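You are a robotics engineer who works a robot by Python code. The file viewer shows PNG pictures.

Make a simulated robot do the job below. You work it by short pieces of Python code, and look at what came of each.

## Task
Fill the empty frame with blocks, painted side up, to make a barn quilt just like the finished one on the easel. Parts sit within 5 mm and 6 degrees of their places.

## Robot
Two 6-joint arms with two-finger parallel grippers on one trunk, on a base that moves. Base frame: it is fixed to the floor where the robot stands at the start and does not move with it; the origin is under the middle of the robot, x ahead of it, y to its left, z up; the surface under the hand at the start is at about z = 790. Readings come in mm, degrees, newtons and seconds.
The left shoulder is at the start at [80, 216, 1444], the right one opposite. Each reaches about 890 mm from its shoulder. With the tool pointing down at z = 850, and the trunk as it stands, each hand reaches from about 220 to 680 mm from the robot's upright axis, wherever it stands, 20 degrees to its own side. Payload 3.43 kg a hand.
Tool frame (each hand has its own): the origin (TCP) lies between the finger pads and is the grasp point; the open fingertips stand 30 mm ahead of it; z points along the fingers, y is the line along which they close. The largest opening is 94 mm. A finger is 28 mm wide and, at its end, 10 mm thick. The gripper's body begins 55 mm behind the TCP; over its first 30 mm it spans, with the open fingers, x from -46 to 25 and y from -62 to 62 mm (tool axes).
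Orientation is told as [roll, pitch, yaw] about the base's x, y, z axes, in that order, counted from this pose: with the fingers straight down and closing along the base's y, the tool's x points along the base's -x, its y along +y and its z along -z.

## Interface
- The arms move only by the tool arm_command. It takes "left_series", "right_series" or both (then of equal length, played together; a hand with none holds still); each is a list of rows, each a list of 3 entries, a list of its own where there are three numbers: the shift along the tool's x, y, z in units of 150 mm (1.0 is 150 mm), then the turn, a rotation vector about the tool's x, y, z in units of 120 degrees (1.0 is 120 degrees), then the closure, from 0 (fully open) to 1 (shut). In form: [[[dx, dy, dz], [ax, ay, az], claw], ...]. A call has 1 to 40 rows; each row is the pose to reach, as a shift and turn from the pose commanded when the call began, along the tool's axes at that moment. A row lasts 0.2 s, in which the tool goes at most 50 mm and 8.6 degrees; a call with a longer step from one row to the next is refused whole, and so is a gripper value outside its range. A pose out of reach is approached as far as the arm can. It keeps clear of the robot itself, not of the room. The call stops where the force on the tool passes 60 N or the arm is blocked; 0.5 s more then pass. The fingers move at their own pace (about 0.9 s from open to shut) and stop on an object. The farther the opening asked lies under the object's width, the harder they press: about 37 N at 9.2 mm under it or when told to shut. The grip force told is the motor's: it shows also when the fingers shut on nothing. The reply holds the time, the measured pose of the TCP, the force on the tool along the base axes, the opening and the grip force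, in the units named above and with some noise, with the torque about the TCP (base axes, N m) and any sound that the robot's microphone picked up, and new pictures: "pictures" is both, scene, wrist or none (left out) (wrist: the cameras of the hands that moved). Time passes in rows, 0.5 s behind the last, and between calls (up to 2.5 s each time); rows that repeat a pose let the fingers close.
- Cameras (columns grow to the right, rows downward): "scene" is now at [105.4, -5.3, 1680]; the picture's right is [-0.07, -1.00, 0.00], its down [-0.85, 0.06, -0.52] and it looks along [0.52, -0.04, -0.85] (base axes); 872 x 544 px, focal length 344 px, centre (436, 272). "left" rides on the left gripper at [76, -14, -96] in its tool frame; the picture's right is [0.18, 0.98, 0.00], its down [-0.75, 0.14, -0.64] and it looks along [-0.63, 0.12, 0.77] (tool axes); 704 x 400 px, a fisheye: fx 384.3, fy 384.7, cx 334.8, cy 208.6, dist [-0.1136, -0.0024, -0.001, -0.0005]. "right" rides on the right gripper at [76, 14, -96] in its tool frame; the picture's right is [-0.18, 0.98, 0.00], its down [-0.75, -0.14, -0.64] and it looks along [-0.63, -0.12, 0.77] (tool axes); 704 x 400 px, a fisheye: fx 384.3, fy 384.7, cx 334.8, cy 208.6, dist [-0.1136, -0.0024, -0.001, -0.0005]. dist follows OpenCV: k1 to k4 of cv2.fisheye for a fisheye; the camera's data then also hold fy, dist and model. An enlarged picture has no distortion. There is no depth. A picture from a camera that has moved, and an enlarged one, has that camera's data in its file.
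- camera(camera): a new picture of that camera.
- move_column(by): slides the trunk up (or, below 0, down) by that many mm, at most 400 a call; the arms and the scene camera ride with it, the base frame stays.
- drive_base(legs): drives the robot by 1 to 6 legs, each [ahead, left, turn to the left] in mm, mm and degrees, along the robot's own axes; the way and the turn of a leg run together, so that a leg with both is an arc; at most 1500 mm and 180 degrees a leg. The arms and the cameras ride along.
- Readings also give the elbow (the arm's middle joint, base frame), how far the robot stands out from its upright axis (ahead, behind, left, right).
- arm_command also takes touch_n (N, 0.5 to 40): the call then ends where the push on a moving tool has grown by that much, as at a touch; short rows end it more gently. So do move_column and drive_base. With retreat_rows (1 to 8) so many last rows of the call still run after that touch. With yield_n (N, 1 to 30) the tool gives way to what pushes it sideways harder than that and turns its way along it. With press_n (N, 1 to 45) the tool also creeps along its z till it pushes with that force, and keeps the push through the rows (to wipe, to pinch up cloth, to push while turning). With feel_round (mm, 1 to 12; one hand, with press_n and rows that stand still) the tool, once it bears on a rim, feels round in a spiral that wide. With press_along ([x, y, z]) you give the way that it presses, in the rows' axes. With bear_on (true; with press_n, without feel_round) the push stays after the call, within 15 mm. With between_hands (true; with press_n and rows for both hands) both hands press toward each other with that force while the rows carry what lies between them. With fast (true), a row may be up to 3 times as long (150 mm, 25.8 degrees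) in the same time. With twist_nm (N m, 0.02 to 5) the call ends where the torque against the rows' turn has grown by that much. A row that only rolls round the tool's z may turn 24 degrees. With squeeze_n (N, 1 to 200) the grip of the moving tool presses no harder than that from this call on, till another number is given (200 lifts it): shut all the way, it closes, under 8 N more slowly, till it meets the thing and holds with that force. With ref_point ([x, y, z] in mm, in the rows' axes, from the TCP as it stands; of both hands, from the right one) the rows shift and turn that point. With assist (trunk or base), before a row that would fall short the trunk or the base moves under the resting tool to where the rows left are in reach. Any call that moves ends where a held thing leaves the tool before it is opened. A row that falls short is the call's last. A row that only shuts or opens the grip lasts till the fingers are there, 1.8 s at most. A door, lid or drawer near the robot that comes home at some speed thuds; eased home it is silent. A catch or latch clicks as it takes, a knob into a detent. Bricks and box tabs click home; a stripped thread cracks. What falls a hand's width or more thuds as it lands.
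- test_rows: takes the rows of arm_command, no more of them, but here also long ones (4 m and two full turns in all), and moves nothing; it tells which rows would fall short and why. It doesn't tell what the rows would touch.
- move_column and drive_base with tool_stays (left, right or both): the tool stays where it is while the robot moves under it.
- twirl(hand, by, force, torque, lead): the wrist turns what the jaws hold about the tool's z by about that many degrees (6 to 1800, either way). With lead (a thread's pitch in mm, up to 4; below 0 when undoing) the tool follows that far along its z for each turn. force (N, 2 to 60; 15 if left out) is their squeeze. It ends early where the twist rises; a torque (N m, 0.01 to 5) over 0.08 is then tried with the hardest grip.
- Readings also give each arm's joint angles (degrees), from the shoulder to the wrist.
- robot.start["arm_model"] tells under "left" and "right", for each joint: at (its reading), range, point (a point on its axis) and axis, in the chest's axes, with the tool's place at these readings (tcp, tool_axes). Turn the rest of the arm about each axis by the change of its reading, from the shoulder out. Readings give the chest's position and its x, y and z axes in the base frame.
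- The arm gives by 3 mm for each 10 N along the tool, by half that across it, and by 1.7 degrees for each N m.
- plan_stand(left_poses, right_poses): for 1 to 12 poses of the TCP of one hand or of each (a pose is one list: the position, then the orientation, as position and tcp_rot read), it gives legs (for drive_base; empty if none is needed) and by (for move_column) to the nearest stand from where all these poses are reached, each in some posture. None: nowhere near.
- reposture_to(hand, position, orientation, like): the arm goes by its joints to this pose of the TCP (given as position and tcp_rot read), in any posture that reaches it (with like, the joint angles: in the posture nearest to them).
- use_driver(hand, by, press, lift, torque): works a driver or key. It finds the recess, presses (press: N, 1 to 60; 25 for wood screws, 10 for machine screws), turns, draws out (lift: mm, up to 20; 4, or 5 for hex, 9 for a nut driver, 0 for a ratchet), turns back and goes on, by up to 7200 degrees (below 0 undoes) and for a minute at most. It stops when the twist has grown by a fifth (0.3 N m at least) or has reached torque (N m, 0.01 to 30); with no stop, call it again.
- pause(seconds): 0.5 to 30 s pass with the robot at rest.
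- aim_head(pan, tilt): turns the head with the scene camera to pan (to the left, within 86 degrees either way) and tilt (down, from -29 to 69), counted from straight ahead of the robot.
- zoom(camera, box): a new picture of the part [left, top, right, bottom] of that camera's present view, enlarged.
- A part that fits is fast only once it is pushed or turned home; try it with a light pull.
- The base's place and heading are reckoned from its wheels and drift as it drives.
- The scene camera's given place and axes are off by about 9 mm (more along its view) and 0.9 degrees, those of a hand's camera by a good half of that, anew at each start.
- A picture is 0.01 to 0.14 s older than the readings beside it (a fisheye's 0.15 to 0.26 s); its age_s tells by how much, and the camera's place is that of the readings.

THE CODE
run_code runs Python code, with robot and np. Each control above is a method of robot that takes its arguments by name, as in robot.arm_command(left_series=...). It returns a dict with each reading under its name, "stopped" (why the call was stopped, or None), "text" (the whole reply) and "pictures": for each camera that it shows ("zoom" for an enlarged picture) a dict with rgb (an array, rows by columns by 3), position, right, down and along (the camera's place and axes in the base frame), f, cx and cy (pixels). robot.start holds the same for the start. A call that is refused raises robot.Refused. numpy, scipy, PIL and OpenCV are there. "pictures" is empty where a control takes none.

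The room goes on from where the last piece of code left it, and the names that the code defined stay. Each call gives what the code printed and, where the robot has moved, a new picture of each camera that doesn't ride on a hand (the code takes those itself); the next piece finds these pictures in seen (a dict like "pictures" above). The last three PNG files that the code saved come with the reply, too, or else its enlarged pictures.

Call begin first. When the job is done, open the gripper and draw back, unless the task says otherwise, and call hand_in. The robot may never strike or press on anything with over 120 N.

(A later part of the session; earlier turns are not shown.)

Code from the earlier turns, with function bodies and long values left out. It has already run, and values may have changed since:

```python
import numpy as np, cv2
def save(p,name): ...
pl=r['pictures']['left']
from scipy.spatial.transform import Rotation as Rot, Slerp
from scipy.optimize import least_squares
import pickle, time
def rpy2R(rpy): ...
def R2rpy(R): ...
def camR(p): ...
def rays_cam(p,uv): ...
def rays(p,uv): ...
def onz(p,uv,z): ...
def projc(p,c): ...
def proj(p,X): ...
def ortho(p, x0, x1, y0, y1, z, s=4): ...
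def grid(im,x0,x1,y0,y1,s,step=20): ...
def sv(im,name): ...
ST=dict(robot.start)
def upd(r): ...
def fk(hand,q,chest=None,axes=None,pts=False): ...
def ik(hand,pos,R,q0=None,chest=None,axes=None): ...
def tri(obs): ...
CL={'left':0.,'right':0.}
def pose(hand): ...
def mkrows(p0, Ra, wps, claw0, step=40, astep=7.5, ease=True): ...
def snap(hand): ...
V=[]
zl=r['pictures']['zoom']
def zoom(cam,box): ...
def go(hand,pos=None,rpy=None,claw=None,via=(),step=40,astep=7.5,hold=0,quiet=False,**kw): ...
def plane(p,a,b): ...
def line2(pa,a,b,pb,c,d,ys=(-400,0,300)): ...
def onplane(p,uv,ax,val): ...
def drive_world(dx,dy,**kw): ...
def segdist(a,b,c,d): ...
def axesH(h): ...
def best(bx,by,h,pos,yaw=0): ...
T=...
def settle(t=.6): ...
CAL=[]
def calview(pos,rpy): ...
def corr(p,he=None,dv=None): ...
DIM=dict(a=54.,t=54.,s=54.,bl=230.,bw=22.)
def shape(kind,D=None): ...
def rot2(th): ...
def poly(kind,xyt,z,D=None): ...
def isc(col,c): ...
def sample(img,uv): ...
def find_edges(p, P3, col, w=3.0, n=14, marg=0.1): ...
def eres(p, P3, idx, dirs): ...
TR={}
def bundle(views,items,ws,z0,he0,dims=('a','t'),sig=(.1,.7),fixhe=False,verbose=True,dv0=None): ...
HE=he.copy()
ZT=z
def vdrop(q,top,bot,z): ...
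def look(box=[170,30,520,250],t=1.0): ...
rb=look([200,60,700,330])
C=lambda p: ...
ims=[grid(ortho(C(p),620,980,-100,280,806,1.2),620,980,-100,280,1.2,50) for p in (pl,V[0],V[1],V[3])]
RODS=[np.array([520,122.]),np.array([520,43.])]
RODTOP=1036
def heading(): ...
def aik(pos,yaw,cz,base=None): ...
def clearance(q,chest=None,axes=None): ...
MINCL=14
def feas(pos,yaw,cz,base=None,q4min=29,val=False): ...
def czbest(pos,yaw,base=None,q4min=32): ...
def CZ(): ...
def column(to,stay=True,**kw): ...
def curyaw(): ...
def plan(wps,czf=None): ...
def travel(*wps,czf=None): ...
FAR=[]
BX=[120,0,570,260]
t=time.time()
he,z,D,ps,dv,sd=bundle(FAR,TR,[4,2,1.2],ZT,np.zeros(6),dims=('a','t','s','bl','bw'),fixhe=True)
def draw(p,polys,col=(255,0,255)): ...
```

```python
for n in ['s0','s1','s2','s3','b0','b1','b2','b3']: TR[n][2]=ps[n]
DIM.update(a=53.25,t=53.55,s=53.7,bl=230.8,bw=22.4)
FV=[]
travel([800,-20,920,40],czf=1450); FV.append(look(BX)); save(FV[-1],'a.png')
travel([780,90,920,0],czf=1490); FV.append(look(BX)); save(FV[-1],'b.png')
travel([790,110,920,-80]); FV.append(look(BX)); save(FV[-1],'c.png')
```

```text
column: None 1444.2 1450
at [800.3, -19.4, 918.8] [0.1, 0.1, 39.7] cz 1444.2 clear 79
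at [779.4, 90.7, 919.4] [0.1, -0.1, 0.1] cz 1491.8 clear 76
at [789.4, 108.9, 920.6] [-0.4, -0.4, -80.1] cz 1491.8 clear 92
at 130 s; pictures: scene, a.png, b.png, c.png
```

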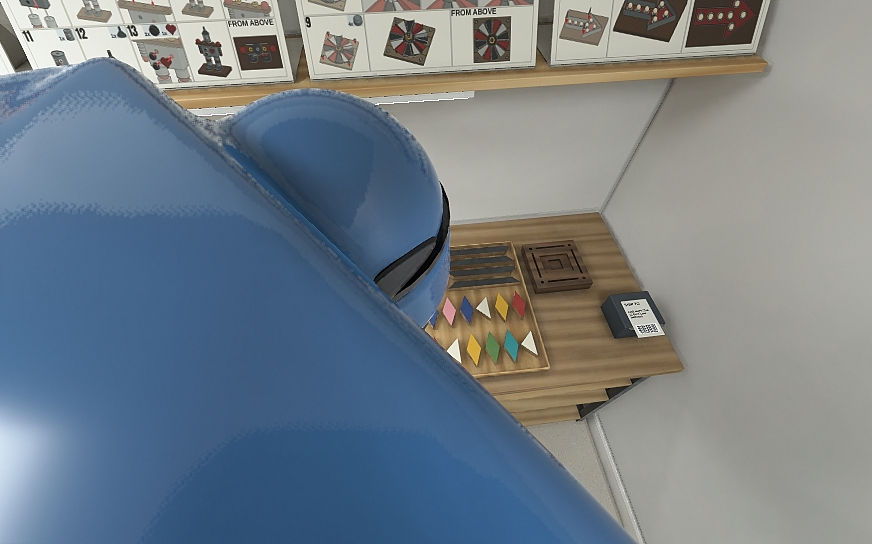

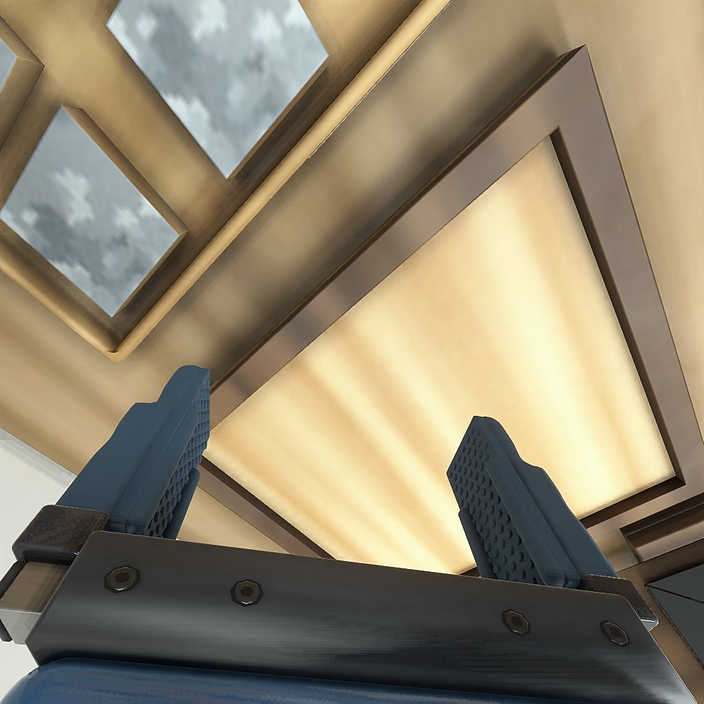

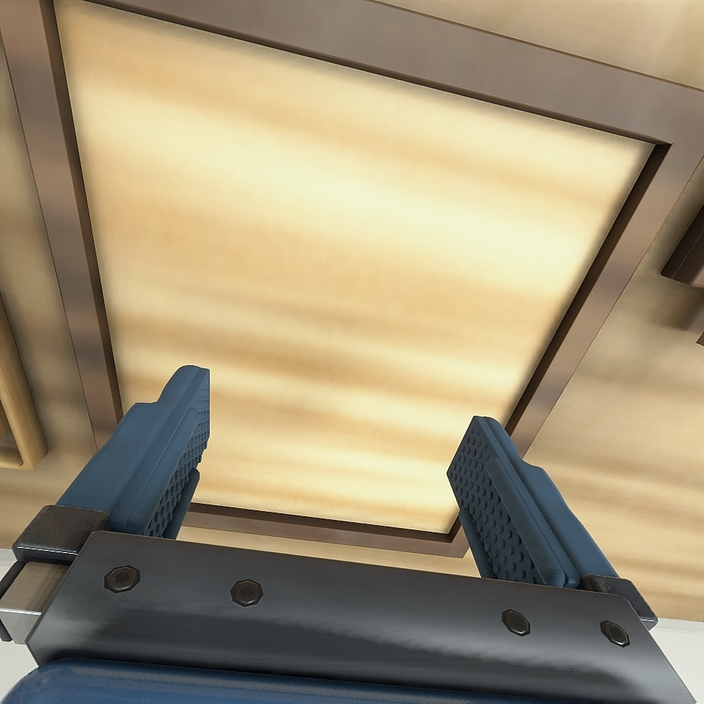

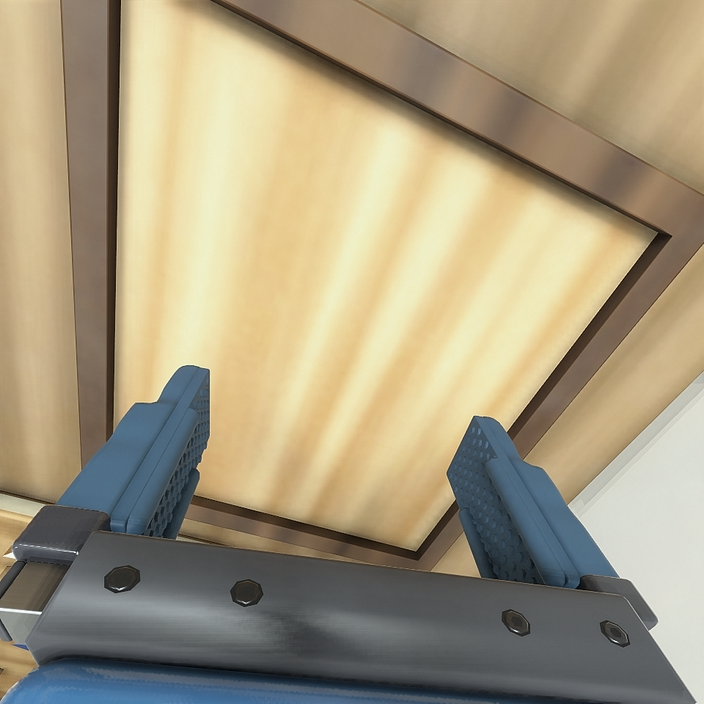

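```python
travel([790,70,920,90]); FV.append(look(BX)); save(FV[-1],'a.png')
print('NL floor',tri([(FV[0],[676,477]),(FV[1],[655,145])]),'top',tri([(FV[0],[685,483]),(FV[1],[671,145])]))
print('FL floor',tri([(FV[2],[656,232]),(FV[1],[449,534])]),'top',tri([(FV[2],[671,236]),(FV[1],[451,543])]))
def fingermask(p,uv):
    c=sample(np.asarray(p['rgb']).astype(np.float32),uv); return (c[...,2]>1.08*c[...,0])
def line_edges(p,a,b,nr,pol,w,n=30,mg=6,thr=8):
    img=cv2.GaussianBlur(np.asarray(p['rgb']).astype(np.float32),(0,0),.7); out=[]; H,W=img.shape[:2]
    L=np.linalg.norm(b-a); d=(b-a)/L
    for s in np.linspace(mg,L-mg,n):
        X=a+d*s
        if (X-p['position'])@p['along']<20: continue
        u0,u1,u2=proj(p,[X,X+nr,X+d]); t=(u2-u0)/np.linalg.norm(u2-u0); nv=np.array([t[1],-t[0]]); k=nv@(u1-u0)
        if k<0: nv=-nv;k=-k
        m=int(w*k)+3; ts=np.arange(-m,m+.1,.5); uv=u0+ts[:,None]*nv
        if not ((uv>2)&(uv<H-3)).all(): continue
        c=sum(sample(img,uv+t*j) for j in (-2,-1,0,1,2))/5
        if (c[:,2]>.97*c[:,0]+1).sum()>3: continue
        g=pol*np.gradient(c.mean(1))*2; j=g[2:-2].argmax()+2
        if g[j]<thr or g[j]<g[j-1] or g[j]<g[j+1]: continue
        dd=.5*(g[j-1]-g[j+1])/(g[j-1]-2*g[j]+g[j+1]-1e-9); out.append(u0+(ts[j]+dd*.5)*nv)
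    return np.array(out)
def frame_poly(F,z,grow=0):
    hx,hy=F[3]/2+grow,F[4]/2+grow; P=np.array([[hx,-hy],[hx,hy],[-hx,hy],[-hx,-hy]])@rot2(F[2]).T+F[:2]; return np.c_[P,np.full(4,z)]
def frame_obs(q,F,w):
    o=[]
    for lev in (5,6):
        P=frame_poly(F,F[lev])
        for i in range(4):
            a,b=P[i],P[(i+1)%4]; nr=np.cross((b-a)/np.linalg.norm(b-a),[0,0,1]); ins=(a-q['position'])@nr
            if lev==5 and ins<35: continue
            if lev==6 and -3<ins<35: continue
            e=line_edges(q,a,b,nr,-1 if (lev==5 or ins<0) else 1,w,thr=5)
            if len(e)>3: o.append((lev,i,rays_cam(q,e)))
    return o
def fit_frame(views,F0,ws=(3,1.5,1)):
    x=np.r_[F0,np.zeros(6*len(views))]
    for w in ws:
        obs=[(vi,)+o for vi,v in enumerate(views) for o in frame_obs(corr(v,x[7+6*vi:13+6*vi]),x[:7],w)]
        def res(x): return np.concatenate([eres(corr(views[vi],x[7+6*vi:13+6*vi]),frame_poly(x[:7],x[lev]),np.full(len(d),i),d) for vi,lev,i,d in obs])
        def f(x):
            r=res(x)/.15; return np.r_[.5*np.sign(r)*np.sqrt(2*np.log1p(r*r/2)),(x[7:].reshape(-1,6)/np.r_[[.07]*3,[.6]*3]).ravel()]
        s=least_squares(f,x); x=s.x; print(len(res(x)),np.median(abs(res(x))),x[:7])
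    print(np.sqrt(np.diag(np.linalg.inv(s.jac.T@s.jac)))[:7]); return x[:7],x[7:].reshape(-1,6)
```

```text
at [790.7, 71.0, 919.2] [0.0, -0.1, 90.3] cz 1491.8 clear 85
NL floor (array([676.6, 204.1, 804.3]), [0.0, 0.0]) top (array([675.6, 206.6, 809.9]), [0.6, 0.6])
FL floor (array([910.1, 209.3, 803.4]), [0.1, 0.1]) top (array([911.9, 209.5, 811.3]), [0.1, 0.1])
at 136 s; pictures: scene, a.png
```

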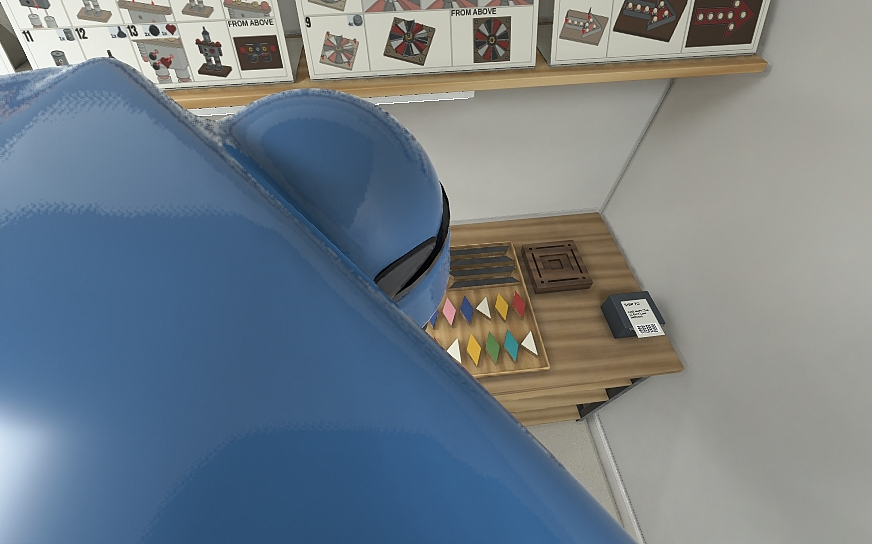

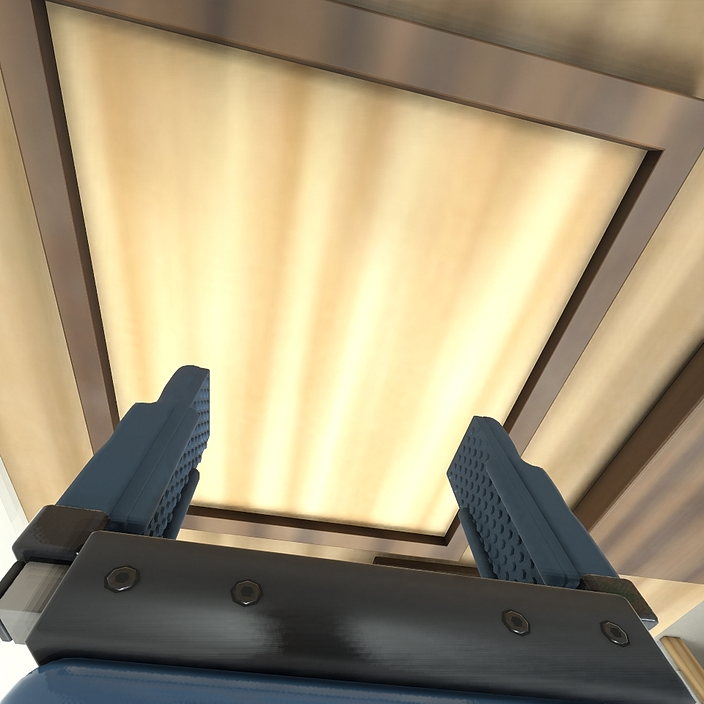

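```python
FR,dvF=fit_frame(FV,np.array([795,90,1,236,236,802,810.]),ws=(4,2.5,1.5,1)); print(dvF)
ims=[cv2.resize(draw(corr(v,d),[frame_poly(FR,FR[5]),frame_poly(FR,FR[6])],(0,255,0)),(704,704)) for v,d in zip(FV,dvF)]
sv(np.hstack(ims[1:3]),'a.png')
```

```text
543 0.04819985177830688 [795.28  89.94   0.86 236.08 235.77 801.6  811.61]
545 0.042877115809403676 [795.29  89.95   0.86 236.1  235.79 801.58 811.6 ]
548 0.0419502606144917 [795.29  89.95   0.86 236.11 235.81 801.57 811.59]
548 0.04255405958672753 [795.29  89.95   0.86 236.11 235.81 801.57 811.59]
[0.35 0.37 0.04 0.75 0.76 0.76 0.73]
[[ 0.01  0.01  0.06  0.22  0.07  0.25]
 [ 0.02  0.04 -0.01  0.02  0.32 -0.22]
 [ 0.01 -0.01  0.01 -0.19 -0.35  0.24]
 [ 0.05  0.01 -0.02 -0.08 -0.2  -0.4 ]]
at 136 s; pictures: a.png
```

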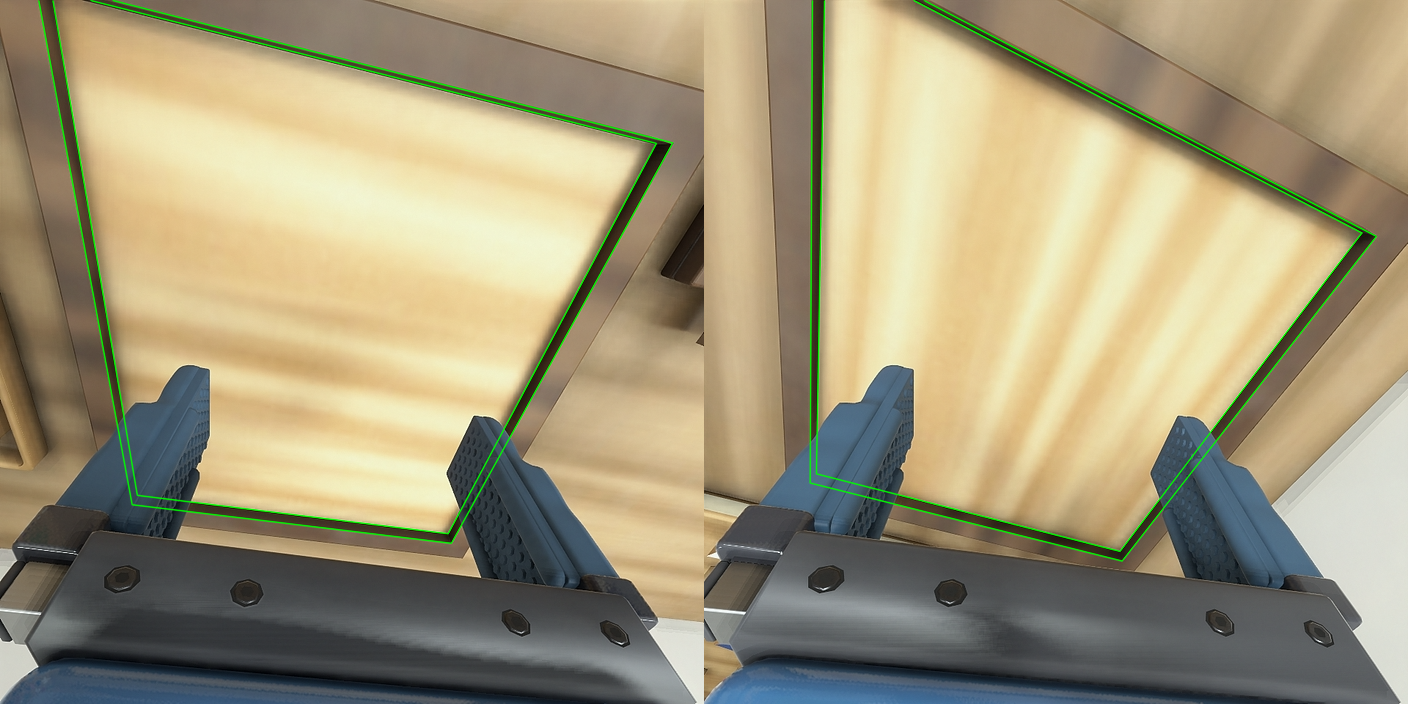

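```python
# nominal camera in tool frame (mean of readings)
Ms=[rpy2R(c['rot']).T@camR(c) for c in CAL]; U,_,Vt=np.linalg.svd(sum(Ms)); RCN=U@Vt
TCN=np.mean([rpy2R(c['rot']).T@(c['position']-c['tcp']) for c in CAL],0); print(TCN)
TCN=np.array([76.,-14,-96])
RC=RCN@Rot.from_rotvec(np.radians(HE[:3])).as_matrix(); TC=TCN+RCN@HE[3:]; print(TC)
def toolpose(q):
    R=camR(q)@RC.T; return q['position']-R@TC,R
q=look([180,70,520,230]); P,R=toolpose(q); print(P,ST['left_position'])
polys=[(np.array([[14,s*47.1,30],[-14,s*47.1,30],[-14,s*47.1,20],[14,s*47.1,20]])@R.T+P) for s in (1,-1)]+[(np.array([[14,s*47.1,30],[-14,s*47.1,30],[-14,s*57.1,30],[14,s*57.1,30]])@R.T+P) for s in (1,-1)]
sv(draw(q,polys),'a.png')
travel([790,60,860,0],czf=1440)
go('left',claw=1.0,hold=5,squeeze_n=20)
q=look([270,90,430,230]); P,R=toolpose(q); print(P,ST['left_position'],ST['left_opening'])
polys=[(np.array([[14,0,30],[-14,0,30],[-14,s*10,30],[14,s*10,30]])@R.T+P) for s in (1,-1)]+[np.array([[14,0,30],[14,0,0]])@R.T+P]
sv(draw(q,polys),'b.png')
r=go('left',[790,60,826],[0,0,0],step=3,touch_n=4); print(r['text'])
r=settle(1); print(r['left_force'],r['left_position'],toolpose(corr(snap('left')))[0])
go('left',[790,60,860],[0,0,0])
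```

```text
[ 76.63 -14.31 -96.78]
[ 74.65 -18.5  -98.99]
[791.4   71.92 919.32] [790.6, 71.1, 919.2]
at [790.8, 59.9, 860.8] [0.0, 0.2, 0.0] cz 1442.0 clear 49
left [791.1, 59.8, 860.4] [0.1, 0.3, 0.0] F [0.5, 0.5, -0.2] open 0.0 stop None
[790.45  59.59 861.56] [791.0, 59.8, 860.4] 0.0
left [789.9, 59.9, 830.0] [0.0, -0.1, 0.1] F [0.9, 0.5, 0.7] open 0.0 stop stopped in row 12 (left hand): the force on the tool changed by as much as was asked; the commanded pose now lies on the row's line, as far along as the tool got
clock: 150.6
left_position: [789.9, 59.9, 830.0]
left_tcp_rot: [0.0, -0.1, 0.1]
left_force: [0.9, 0.5, 0.7]
left_torque: [-0.02, 0.03, 0.0]
left_opening: 0.0
left_gripper_force: 21.3
left_joint angles: [83.5, 32.6, 0.0, 41.8, 0.0, -74.4, -17.2]
left_elbow: [508.8, -25.5, 1156.5]
right_position: [-122.8, -534.3, 917.0]
right_tcp_rot: [-3.3, -12.3, -5.4]
right_force: [-0.1, -0.2, 0.2]
right_torque: [-0.02, 0.0, -0.03]
right_opening: 94.1
right_gripper_force: 0.0
right_joint angles: [37.5, -15.4, 0.0, 118.2, 12.9, -101.1, -95.3]
right_elbow: [-89.2, -207.6, 1080.5]
left joints allow a turn about the tool's z of: [150.0, -190.0]
trunk travel left (down, up): [-774.0, 66.0]
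robot x, y, heading: [64.2, -108.7, -66.1]
stands out: [377.0, 408.0, 784.0, 442.0]
chest position: [62.3, -108.8, 1441.9]
chest axes: [[0.4033, -0.9151, -0.0001], [0.9151, 0.4033, 0.0], [0.0, -0.0001, 1.0]]
head pan, tilt: [59.9, 54.9]
stopped in row 12 (left hand): the force on the tool changed by as much as was asked; the commanded pose now lies on the row's line, as far along as the tool got
[-0.7, -0.2, 1.0] [789.6, 59.9, 830.0] [789.54  61.2  832.64]
left [790.5, 60.3, 859.0] [0.0, -0.1, 0.1] F [0.1, 0.0, 0.0] open 0.0 stop None
at 152 s; pictures: scene, a.png, b.png
```

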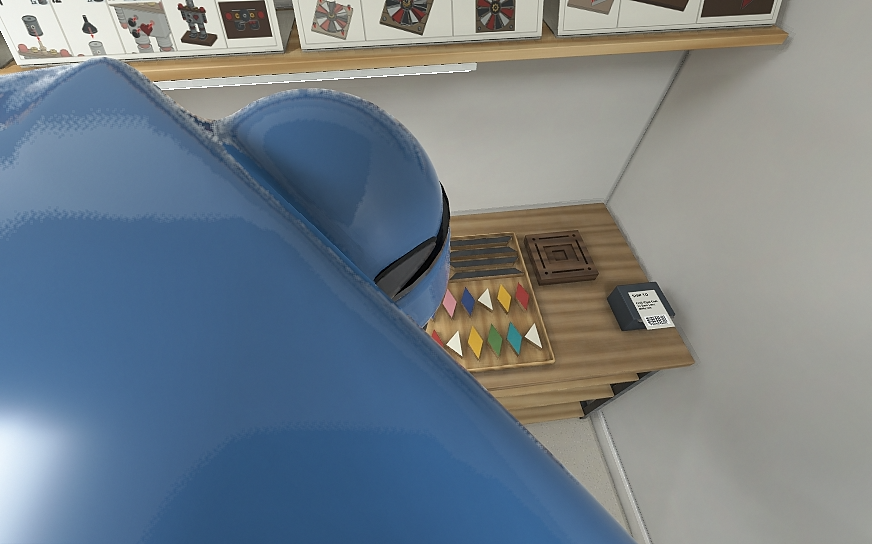

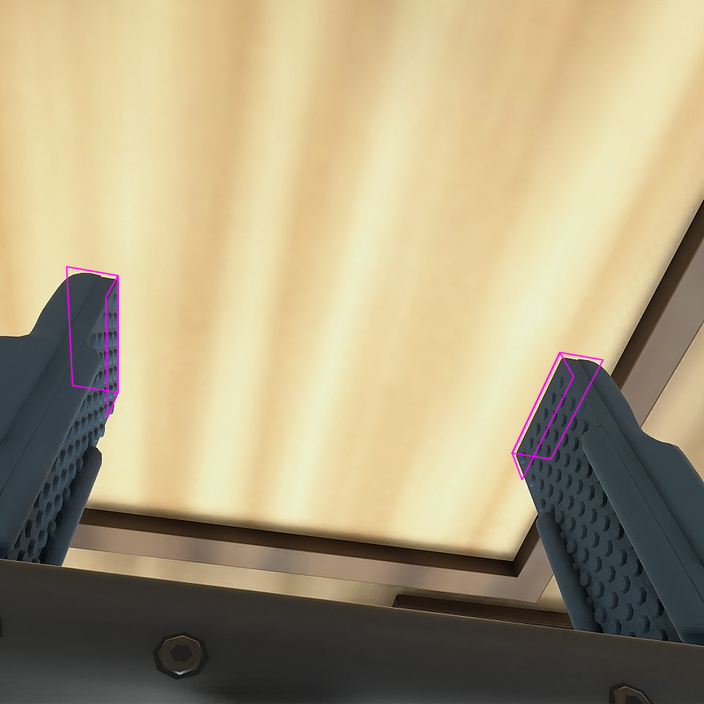

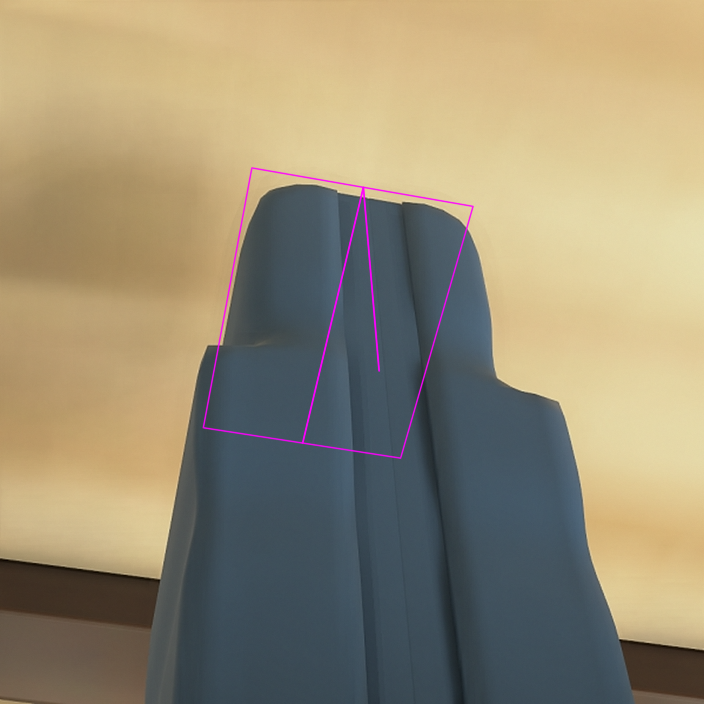

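```python
travel([730,0,940,100],czf=1500)
for s in np.linspace(0,1,5):
    q,e=ik('left',np.array([730-10*s,30*s,940+20*s]),rpy2R([0,-48*s,100])); print(q,round(e,2),round(clearance(q)))
go('left',[720,30,960],[0,-48,100]); 
m1=look([170,0,520,260]); save(m1,'a.png')
```

```text
at [729.5, 0.5, 940.0] [-0.1, 0.0, 100.2] cz 1500.9 clear 77
[ 78.45  15.15   0.    78.65  -0.01 -93.79  87.77] 0.0 78
[ 74.    14.94   0.    79.04 -12.04 -94.34  91.33] 0.0 91
[ 69.8   15.26   0.    77.11 -23.94 -94.76  94.9 ] 0.0 102
[ 66.1   16.1    0.    72.96 -35.53 -95.15  98.76] 0.0 113
[ 63.11  17.55   0.    66.55 -46.67 -95.67 103.21] 0.0 121
left [721.2, 29.9, 960.0] [0.5, -47.9, 99.4] F [-0.1, -0.2, -0.1] open 0.0 stop None
at 161 s; pictures: scene, a.png
```

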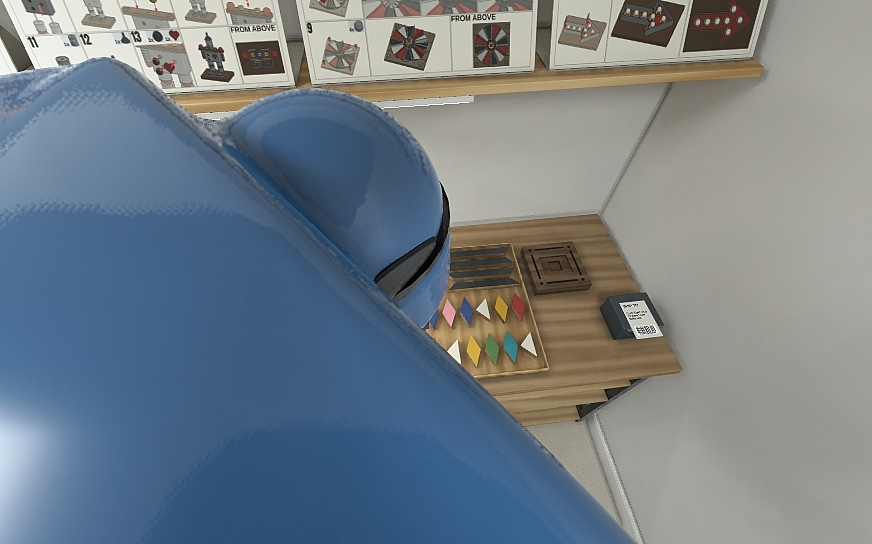

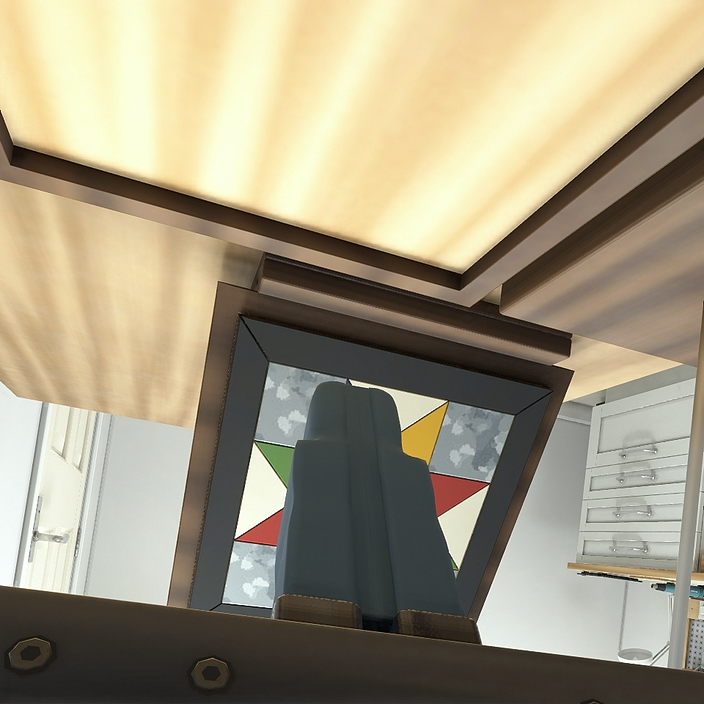

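```python
q,e=ik('left',np.array([720,30,975]),rpy2R([0,-58,100])); print(q,e,clearance(q))
go('left',[720,30,975],[0,-58,100],claw=0,hold=4)
m1=look([230,20,490,230]); save(m1,'a.png')
go('left',[730,0,940],[0,0,100])
```

```text
[ 60.52  19.26   0.    61.52 -55.56 -98.13 106.28] 4.4733675110804885e-13 131.50307915533054
left [719.0, 29.8, 973.9] [-0.4, -58.3, 100.5] F [-0.9, -0.7, -0.2] open 93.7 stop None
left [729.4, 0.7, 942.7] [-0.1, 0.3, 100.0] F [0.2, -0.4, -0.2] open 93.7 stop None
at 165 s; pictures: scene, a.png
```

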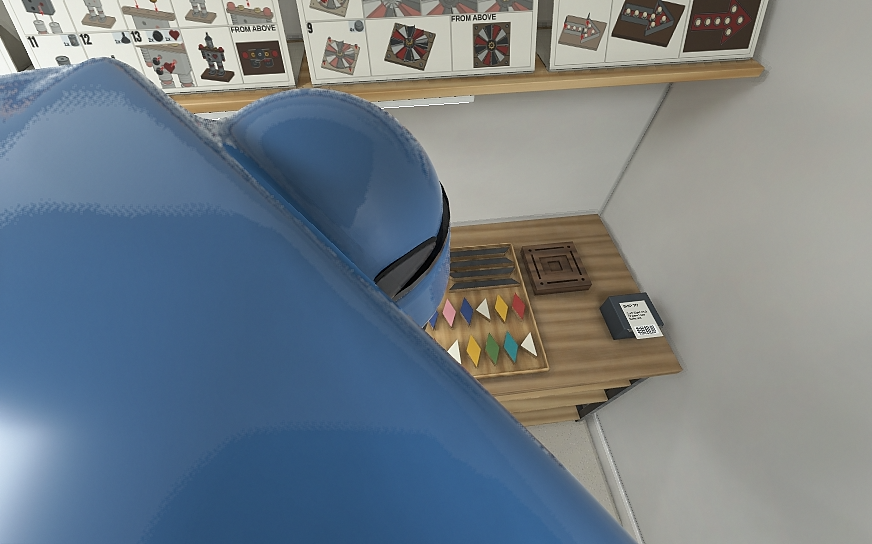

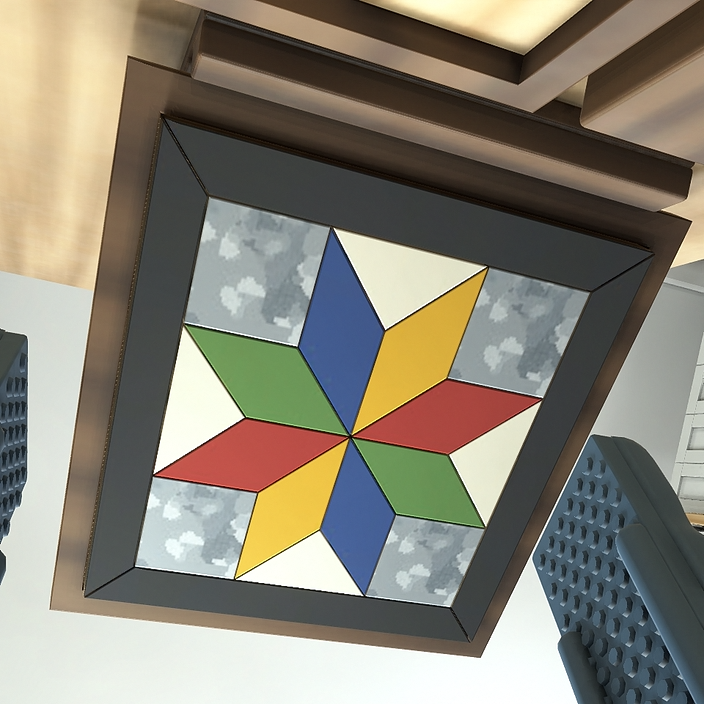

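```python
Wm=232.5; s=3; M=140
def toPix(P): P=np.atleast_2d(P); return np.c_[(M-P[:,1])*s,(M-P[:,0])*s]
src=np.float32([[162,115],[654,254],[470,641],[85,597]]); dst=toPix(np.array([[-1,-1],[-1,1],[1,1],[1,-1]])*Wm/2).astype(np.float32)
Hm=cv2.getPerspectiveTransform(src,dst); MODEL=cv2.warpPerspective(m1['rgb'],Hm,(2*M*s,2*M*s),flags=cv2.INTER_CUBIC)
def layout(rb,rs,rt,rd):
    L={}
    for nm,a in (('far',0),('left',90),('near',180),('right',-90)):
        u=rot2(a)@[1,0]
        L['B'+nm]=['B','dark',np.r_[u*rb,a+90]]
        L['T'+nm]=['T','white',np.r_[u*rt,a+90]]
    for nm,(i,j) in dict(FL=(1,1),FR=(1,-1),NL=(-1,1),NR=(-1,-1)).items(): L['S'+nm]=['S','tin',np.array([i*rs,j*rs,0.])]
    for k,c in enumerate(['blue','green','red','yellow']*2):
        a=22.5+45*k; L['D%d'%k]=['D',c,np.r_[rot2(a)@[rd,0],a]]
    return L
NOM=layout(104.9,65.8,73.8,50.4)
im=MODEL.copy()
for n,(k,c,p_) in NOM.items():
    P=toPix(poly(k,p_,0)[:,:2]); cv2.polylines(im,[(P*16).astype(np.int32)],True,(255,0,255),1,cv2.LINE_AA,4)
    u=toPix(p_[:2])[0]; cv2.putText(im,n+' '+c,(int(u[0])-40,int(u[1])),0,.5,(255,255,255) if c!='white' else (0,0,0),1,cv2.LINE_AA)
sv(im,'a.png')
```

```text
at 165 s; pictures: a.png
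```

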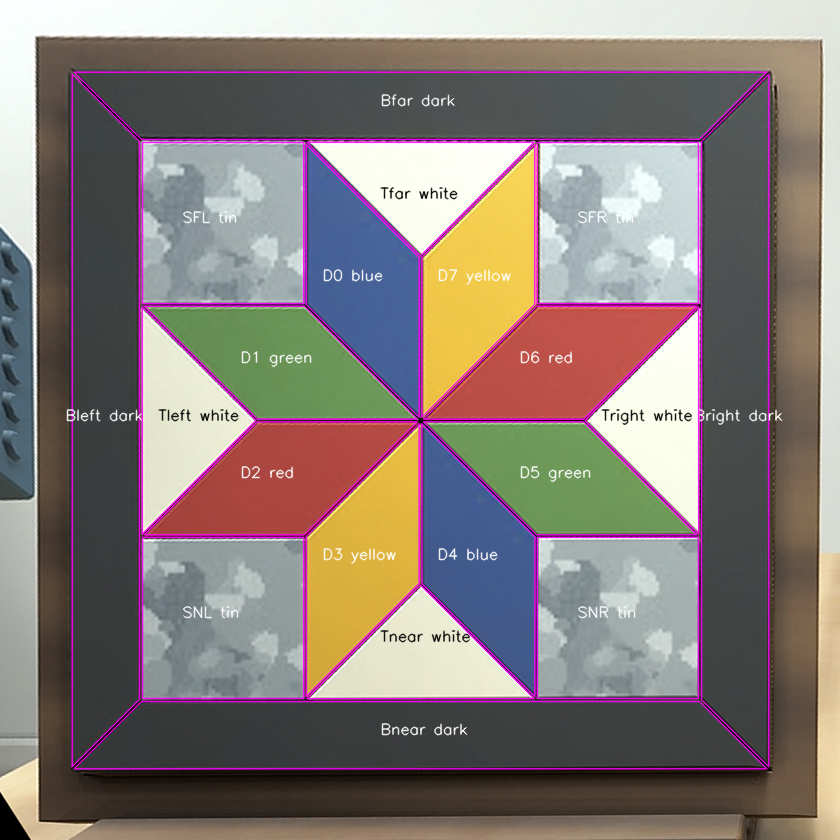

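```python
TH=18.0; FR[3]=FR[4]=235.95; ZF=FR[5]+TH; ZT=814.4
def f2w(p_): return np.r_[rot2(FR[2])@p_[:2]+FR[:2],p_[2]+FR[2]]
def w2f(p_): return np.r_[rot2(-FR[2])@(np.array(p_[:2])-FR[:2]),p_[2]-FR[2]]
TGT=layout(106.0,67.1,75.3,51.5)
for n in TGT:
    if n[0]=='S': TGT[n][2][2]=90.; NOM[n][2][2]=90.
PL={}   # placed: name -> [kind,col,world xyt]
RIMW=16.
def boxpts(x,y,z): return np.array([[a,b,c] for a in x for b in y for c in z],float)
def fillhull(m,q,P):
    c=(P-q['position'])@camR(q)
    if c[:,2].max()<8: return
    if c[:,2].min()<8:
        fr=c[c[:,2]>=8]; bk=c[c[:,2]<8]; ex=[a+(b-a)*(a[2]-8)/(a[2]-b[2]) for a in fr for b in bk]; c=np.vstack([fr,ex])
    uv=np.clip(projc(q,c),-2e4,2e4); cv2.fillConvexPoly(m,cv2.convexHull(uv.astype(np.int32)),1)
def gripmask(q,op):
    m=np.zeros(q['rgb'].shape[:2],np.uint8); P,R=toolpose(q); w=op/2
    for s in (1,-1):
        fillhull(m,q,boxpts([-14.5,14.5],[s*(w-.5),s*(w+11)],[30.3,10])@R.T+P)
        fillhull(m,q,boxpts([-15,15.5],[s*(w-1.8),s*(w+15.5)],[20,-60])@R.T+P)
    fillhull(m,q,boxpts([-46,26],[-70,70],[-50,-85])@R.T+P)
    return cv2.dilate(m,np.ones((7,7),np.uint8))
def prism(P,n=np.array([0,0,1.])): return np.vstack([P,P-n*TH])
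def poly6(kind,h):
    R=Rot.from_euler('zxy',[h[5],h[3],h[4]],degrees=True).as_matrix(); S=shape(kind); return np.c_[S,np.zeros(len(S))]@R.T+h[:3]
def R6(h): return Rot.from_euler('zxy',[h[5],h[3],h[4]],degrees=True).as_matrix()
def to6(p,R): e=Rot.from_matrix(R).as_euler('zxy',degrees=True); return np.r_[p,e[1],e[2],e[0]]
def unm(m,uv):
    uv=np.clip(np.round(np.array(uv)).astype(int),0,m.shape[0]-1); return m[uv[:,1],uv[:,0]]==0
def frame_obs2(q,w,m):
    o=[]
    for lev,grow in ((5,0),(6,0),(6,RIMW)):
        P=frame_poly(FR,FR[lev],grow)
        for i in range(4):
            a,b=P[i],P[(i+1)%4]; nr=np.cross((b-a)/np.linalg.norm(b-a),[0,0,1]); ins=(a-q['position'])@nr
            if grow==0:
                if 'B'+['far','left','near','right'][i] in PL: continue
                if lev==5 and ins<35: continue
                if lev==6 and -3<ins<35: continue
                pol=-1 if (lev==5 or ins<0) else 1
            else:
                if ins<3: continue
                pol=1
            e=line_edges(q,a,b,nr,pol,w,thr=5,n=40)
            if len(e)>3:
                e=e[unm(m,e)]
                if len(e)>3: o.append((P,np.full(len(e),i),rays_cam(q,e),e))
    return o
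HELD=None  # dict(name,kind,col,p,R) in tool frame
def measure(q0,area,free={},held=None,ws=(3,1.5,.9),hs=(.5,.4,1.),op=None,show=None,verbose=True):
    items,z=(TR,ZT) if area=='tray' else (PL,ZF)
    op=ST['left_opening'] if op is None else op
    P,R=toolpose(q0); fn=list(free)
    vis=[n for n in items if np.linalg.norm(items[n][2][:2]-P[:2])<260]
    h0=to6(P+R@held['p'],R@held['R']) if held else np.zeros(0)
    x=np.r_[np.zeros(6),h0,np.concatenate([items[n][2] for n in fn]) if fn else []]; x0=x.copy(); o=6+len(h0)
    sg=np.r_[[.1]*3,[1.]*3,([2,2,hs[0],hs[1],hs[1],3] if held else []),np.concatenate([[free[n],free[n],free[n]] for n in fn]) if fn else []]
    mg=gripmask(q0,op)
    def ip(x,n): return x[o+3*fn.index(n):o+3*fn.index(n)+3] if n in fn else items[n][2]
    for w in ws:
        q=corr(q0,x[:6]); m=mg.copy(); obs=[]; hob=None
        if held:
            HP=poly6(held['kind'],x[6:12]); e=find_edges(dict(q0,fingers=False),HP,held['col'],w,n=24)
            e=[a for a in e if unm(mg,[a[1]])[0]]
            if len(e)>5: hob=(np.array([a for a,b in e]),rays_cam(q0,[b for a,b in e]),np.array([b for a,b in e]))
            mh=np.zeros_like(m); fillhull(mh,q0,prism(HP)); m|=cv2.dilate(mh,np.ones((7,7),np.uint8))
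        mp=np.zeros_like(m)
        for n in vis:
            PP=poly(items[n][0],ip(x,n),z); e=find_edges(dict(q,fingers=False),PP,items[n][1],w); e=[a for a in e if unm(m,[a[1]])[0]]
            if len(e)>3: obs.append((n,np.array([a for a,b in e]),rays_cam(q0,[b for a,b in e]),np.array([b for a,b in e])))
            fillhull(mp,q,prism(PP))
        fo=frame_obs2(q,w,m|cv2.dilate(mp,np.ones((7,7),np.uint8))) if area=='frame' else []
        def res(x):
            q=corr(q0,x[:6]); r=[eres(q,poly(items[n][0],ip(x,n),z),i,d) for n,i,d,e in obs]+[eres(q,PP,i,d) for PP,i,d,e in fo]
            if hob is not None: r.append(eres(q0,poly6(held['kind'],x[6:12]),hob[0],hob[1]))
            return r
        def f(x):
            r=np.concatenate(res(x)+[np.zeros(1)])/.15; r=np.sign(r)*np.sqrt(2*np.log1p(r*r/2)) if w<2 else np.sign(r)*np.sqrt(2*(np.sqrt(1+r*r)-1))
            return np.r_[.5*r,(x-x0)/sg]
        s=least_squares(f,x,max_nfev=20); x=s.x
    sd=np.sqrt(np.diag(np.linalg.inv(s.jac.T@s.jac))); q=corr(q0,x[:6]); Pw,Rw=toolpose(q); rr=res(x)
    out=dict(q=q,P=Pw,R=Rw,dv=x[:6],sd=sd,items={n:ip(x,n).copy() for n in fn},isd={n:sd[o+3*i:o+3*i+3] for i,n in enumerate(fn)},cnt={n:len(i) for n,i,d,e in obs},nf=sum(len(a[1]) for a in fo))
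    out['rms']={n:round(float(np.median(abs(r))),2) for (n,*_),r in zip(obs,rr)}
    if held:
        out['hp']=R.T@(x[6:9]-P); out['hR']=R.T@R6(x[6:12]); out['h']=to6(Pw+Rw@out['hp'],Rw@out['hR']); out['nh']=0 if hob is None else len(hob[0]); out['hsd']=sd[6:12]
    if verbose:
        bad={n:v for n,v in out['rms'].items() if v>.2}
        print(' meas dv',x[:6],'sd',sd[3:6],'n',sum(out['cnt'].values()),out['nf'],'med %.2f'%np.median(abs(np.concatenate(rr+[np.zeros(1)]))),('off:%s'%bad if bad else ''),('| held n %d hp %s sd %s'%(out['nh'],out['hp'],sd[6:9]) if held else ''))
    if show:
        im=np.ascontiguousarray(q0['rgb']).copy()
        for e in [a[3] for a in obs]+[a[3] for a in fo]+([hob[2]] if hob is not None else []):
            for u in e: cv2.circle(im,(int(u[0]*16),int(u[1]*16)),20,(255,0,255),-1,cv2.LINE_AA,4)
        cs,_=cv2.findContours(mg,cv2.RETR_LIST,cv2.CHAIN_APPROX_SIMPLE); cv2.drawContours(im,cs,-1,(0,255,255),1)
        sv(im,show)
    return out
# rim width
for v,d in zip(FV,dvF):
    q=corr(v,d)
    for PP,i,dd,e in frame_obs2(q,3,gripmask(q,94.2)):
        if abs(PP[0,0]-frame_poly(FR,0,RIMW)[0,0])<1e-6:
            X=onz(q,e,FR[6]); L=np.array([w2f(np.r_[a[:2],0])[:2] for a in X]); print(i[0],len(e),np.median(abs(L).max(1))-FR[3]/2)
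o=measure(FV[1],'frame',op=94.2,show='a.png'); o=measure(FAR[0],'tray',op=94.2,show='b.png')
```

```text
0 4 15.912824702736344
2 28 15.443924911761684
1 17 15.494473222845045
2 15 15.237626580790675
3 20 15.610697716315457
0 17 15.688879026116666
1 20 15.633561249271281
2 29 15.571203675669778
0 22 15.63140218659683
2 20 15.594832335107753
3 11 15.755503311609942
 meas dv [-0.04  0.05 -0.02  0.12 -0.22 -0.96] sd [0.3 0.2 0.1] n 0 189 med 0.06  
 meas dv [ 0.32  0.07 -0.03 -0.59  0.58  0.2 ] sd [0.13 0.16 0.07] n 478 0 med 0.10 off:{'f1': 0.29, 'f4': 0.3, 'f5': 0.59}
at 165 s; pictures: a.png, b.png
```

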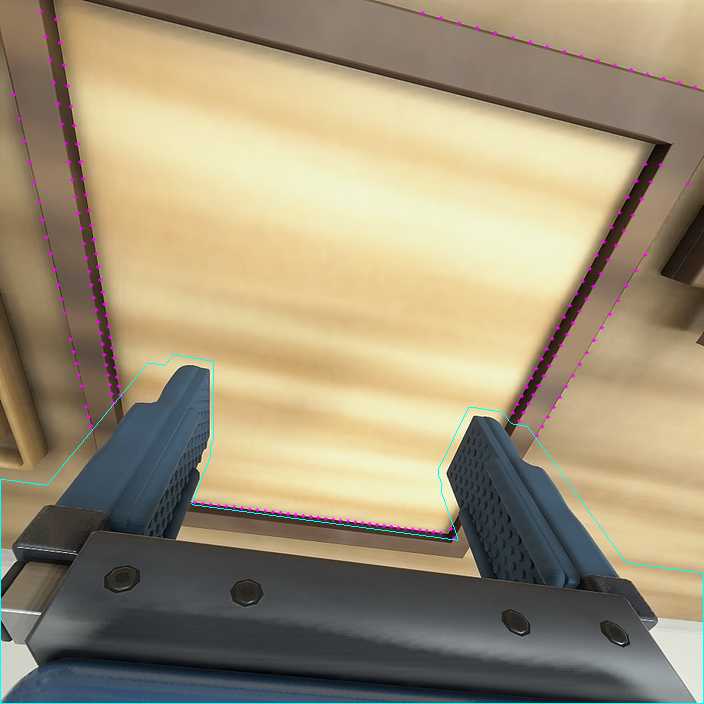

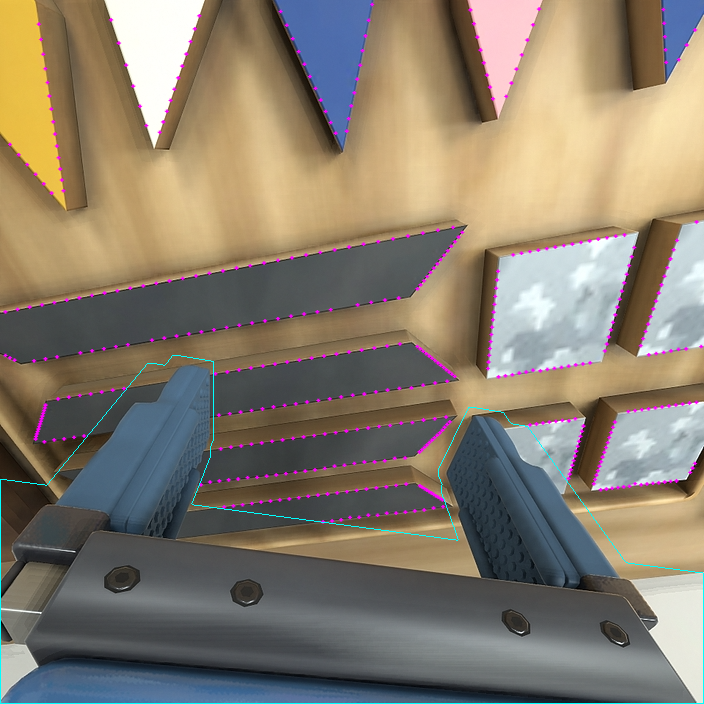

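```python
RIMW=15.65
def gripmask(q,op):
    m=np.zeros(q['rgb'].shape[:2],np.uint8); P,R=toolpose(q); w=op/2
    for s in (1,-1):
        fillhull(m,q,boxpts([-14.2,14.2],[s*(w-.3),s*(w+10.5)],[30,10])@R.T+P)
        fillhull(m,q,boxpts([-14.5,14.5],[s*(w-1.2),s*(w+14.5)],[19,-60])@R.T+P)
    fillhull(m,q,boxpts([-46,21],[-70,70],[-54,-85])@R.T+P)
    return cv2.dilate(m,np.ones((7,7),np.uint8))
ALLV=[corr(c) for c in CAL]+FAR+[FV[0]]
he,z,D,ps,dv,sd=bundle(ALLV,TR,[2.5,1.2],ZT,np.zeros(6),dims=('a','t','s','bl','bw'),sig=(.07,.55),fixhe=True); print(sd)
print({n:v.round(1).tolist() for n,v in ps.items()})
for n in TGT:
    w=f2w(TGT[n][2]); cz=czbest([*w[:2],845],0); print(n,w,cz,[round(feas([*w[:2],zz],0,cz,val=True)) for zz in (845,866,880)])
for t in ([689,60],[689,70],[901,70]):
    cz=czbest([*t,845],0); print(t,cz,[round(feas([*t,zz],90,cz,val=True)) for zz in (845,866,880)])
```

```text
w 2.5 n 6588 med|r| 0.066 he [ 0.  0. -0.  0. -0. -0.] z 814.09 {'a': np.float64(53.27), 't': np.float64(53.57), 's': np.float64(54.0), 'bl': np.float64(232.15), 'bw': np.float64(22.6)}
w 1.2 n 6656 med|r| 0.064 he [ 0.  0. -0.  0. -0. -0.] z 814.02 {'a': np.float64(53.29), 't': np.float64(53.59), 's': np.float64(54.07), 'bl': np.float64(232.14), 'bw': np.float64(22.58)}
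[0.   0.   0.   0.   0.   0.   0.25 0.06 0.07 0.07 0.29 0.04]
{'f0': [643.2, -117.0, 0.0], 'f1': [643.2, -177.2, 0.0], 'f2': [643.1, -231.3, -0.0], 'f3': [643.2, -285.1, 0.0], 'f4': [643.2, -332.8, 0.0], 'f5': [642.9, -393.0, 0.1], 'f6': [643.2, -447.0, -0.1], 'n0': [515.4, -123.3, 0.1], 'n1': [515.2, -177.2, -0.0], 'n2': [515.4, -225.0, 0.0], 'n3': [515.7, -285.3, 0.0], 'n4': [515.3, -339.1, 0.1], 'n5': [515.4, -393.0, 0.1], 'n6': [515.4, -440.5, -0.1], 's0': [763.0, -129.3, -0.0], 's1': [762.9, -199.2, 0.0], 's2': [847.9, -129.3, 0.0], 's3': [847.9, -199.2, 0.1], 'b0': [733.9, -355.6, -90.0], 'b1': [776.9, -356.0, 90.0], 'b2': [819.9, -356.0, -90.1], 'b3': [862.9, -356.0, 90.0]}
Bfar [901.27  91.54  90.86] 1266 [48, 44, 44]
Tfar [870.58  91.08  90.86] 1338 [63, 55, 52]
Bleft [793.7  195.94 180.86] 1390 [56, 47, 44]
Tleft [794.16 165.25 180.86] 1414 [60, 52, 50]
Bnear [689.3   88.37 270.86] 1506 [20, 26, 31]
Tnear [720.    88.83 270.86] 1506 [40, 42, 44]
Bright [796.87 -16.03   0.86] 1486 [102, 97, 96]
Tright [796.41  14.66   0.86] 1482 [94, 87, 86]
SFL [861.38 158.05  90.86] 1302 [38, 30, 28]
SFR [863.38  23.86  90.86] 1382 [91, 83, 79]
SNL [727.19 156.04  90.86] 1498 [59, 52, 51]
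SNR [729.2   21.86  90.86] 1506 [56, 59, 61]
D0 [842.57 110.37  23.36] 1378 [69, 60, 57]
D1 [814.28 137.82  68.36] 1402 [61, 53, 51]
D2 [774.87 137.23 113.36] 1454 [57, 52, 51]
D3 [747.42 108.95 158.36] 1498 [59, 54, 54]
D4 [748.01  69.54 203.36] 1506 [61, 59, 59]
D5 [776.29  42.09 248.36] 1494 [79, 74, 73]
D6 [815.7   42.67 293.36] 1446 [84, 78, 76]
D7 [843.16  70.96 338.36] 1398 [80, 72, 69]
[689, 60] 1506 [24, 30, 35]
[689, 70] 1506 [22, 28, 33]
[901, 70] 1282 [58, 53, 52]
at 165 s; pictures: none, as the robot has not moved
```

```python
for n in TR: TR[n][2]=ps[n]
DIM.update({k:float(D[k]) for k in DIM}); ZT=float(z)
WID=dict(D=DIM['a']*.7071,T=DIM['t']*.7071,S=DIM['s'],B=DIM['bw'])
EST=None
def mv(Pd,Rd=None,step=20,hold=0,claw=None,**kw):
    global EST
    P,R=EST; Rd=R if Rd is None else Rd
    if claw is not None: CL['left']=claw
    rows=mkrows(P,R,[(np.array(Pd,float),Rd,CL['left'])],CL['left'],step,7); rows+=[rows[-1]]*hold
    r=upd(robot.arm_command(left_series=rows,**kw)); EST=(np.array(Pd,float),Rd)
    if r['stopped']: print('  STOP:',r['stopped'][:90],r['left_position'],r['left_force'])
    if 'out of reach' in r['text']: print(r['text']); raise RuntimeError('reach')
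    for l in r['text'].split('\n'):
        if 'sound' in l or 'heard' in l or 'thud' in l: print('  ',l)
    return r
def grip(opening,**kw):
    CL['left']=float(np.clip(1-opening/94.,0,1))
    r=upd(robot.arm_command(left_series=[[[0,0,0],[0,0,0],CL['left']]]*3,**kw)); return r
BW=[110,0,590,235]
def see(area,box=BW,t=.8,**kw):
    global EST,LAST
    q=look(box,t); o=measure(q,area,**kw); EST=(o['P'],o['R']); LAST=o; return o
def perr(o,Pd,Rd): return Pd-o['P'],np.degrees(Rot.from_matrix(Rd@o['R'].T).as_rotvec())
def hover(name,yaw,off=(0,0),c=3.,via=()):
    k,col,p_=TR[name]; g=p_[:2]+rot2(p_[2])@np.array(off,float)
    cz=czbest([*g,ZT+22],yaw,q4min=36)
    travel(*via,[*g,ZT+42,yaw],czf=cz); grip(WID[k]+2*c)
    print('opening',ST['left_opening'],'asked',WID[k]+2*c)
hover('b0',90,c=4,via=[[730,-200,900,90]])
Pd=np.r_[TR['b0'][2][:2],ZT+33]; Rd=rpy2R([0,0,90])
for i in range(5):
    o=see('tray',show='a.png'); print(perr(o,Pd,Rd)); mv(Pd,Rd)
```

```text
at [732.3, -354.4, 855.2] [0.3, 0.2, 89.9] cz 1470.4 clear 230
opening 30.7 asked 30.584027239733082
 meas dv [ 0.07  0.01 -0.05  1.07 -0.41  0.12] sd [0.1  0.14 0.06] n 413 0 med 0.10 off:{'f3': 0.29, 'b2': 0.21} 
(array([-0.38, -0.04, -9.55]), array([ 0.21, -0.01, -0.02]))
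 meas dv [ 0.02  0.04 -0.   -0.23  0.2  -0.32] sd [0.1  0.14 0.06] n 361 0 med 0.09 off:{'f3': 0.26} 
(array([ 0.58, -0.07, -0.57]), array([ 0.21, -0.  , -0.02]))
 meas dv [ 0.08 -0.1   0.01 -0.52  0.35 -0.11] sd [0.1  0.14 0.06] n 370 0 med 0.10 off:{'f3': 0.21} 
(array([-0.43,  0.4 , -0.26]), array([-0.29,  0.04, -0.03]))
 meas dv [ 0.03 -0.01 -0.05 -1.29  0.64 -0.33] sd [0.1  0.14 0.06] n 363 0 med 0.09 off:{'f3': 0.3} 
(array([-0.53,  0.28,  0.03]), array([ 0.2 , -0.  , -0.01]))
 meas dv [ 0.09 -0.03 -0.1   0.15 -0.32  0.61] sd [0.1  0.14 0.06] n 349 0 med 0.09 off:{'f3': 0.27} 
(array([ 0.08, -0.61,  0.66]), array([ 0.2 , -0.02, -0.01]))
at 180 s; pictures: scene, a.png
```

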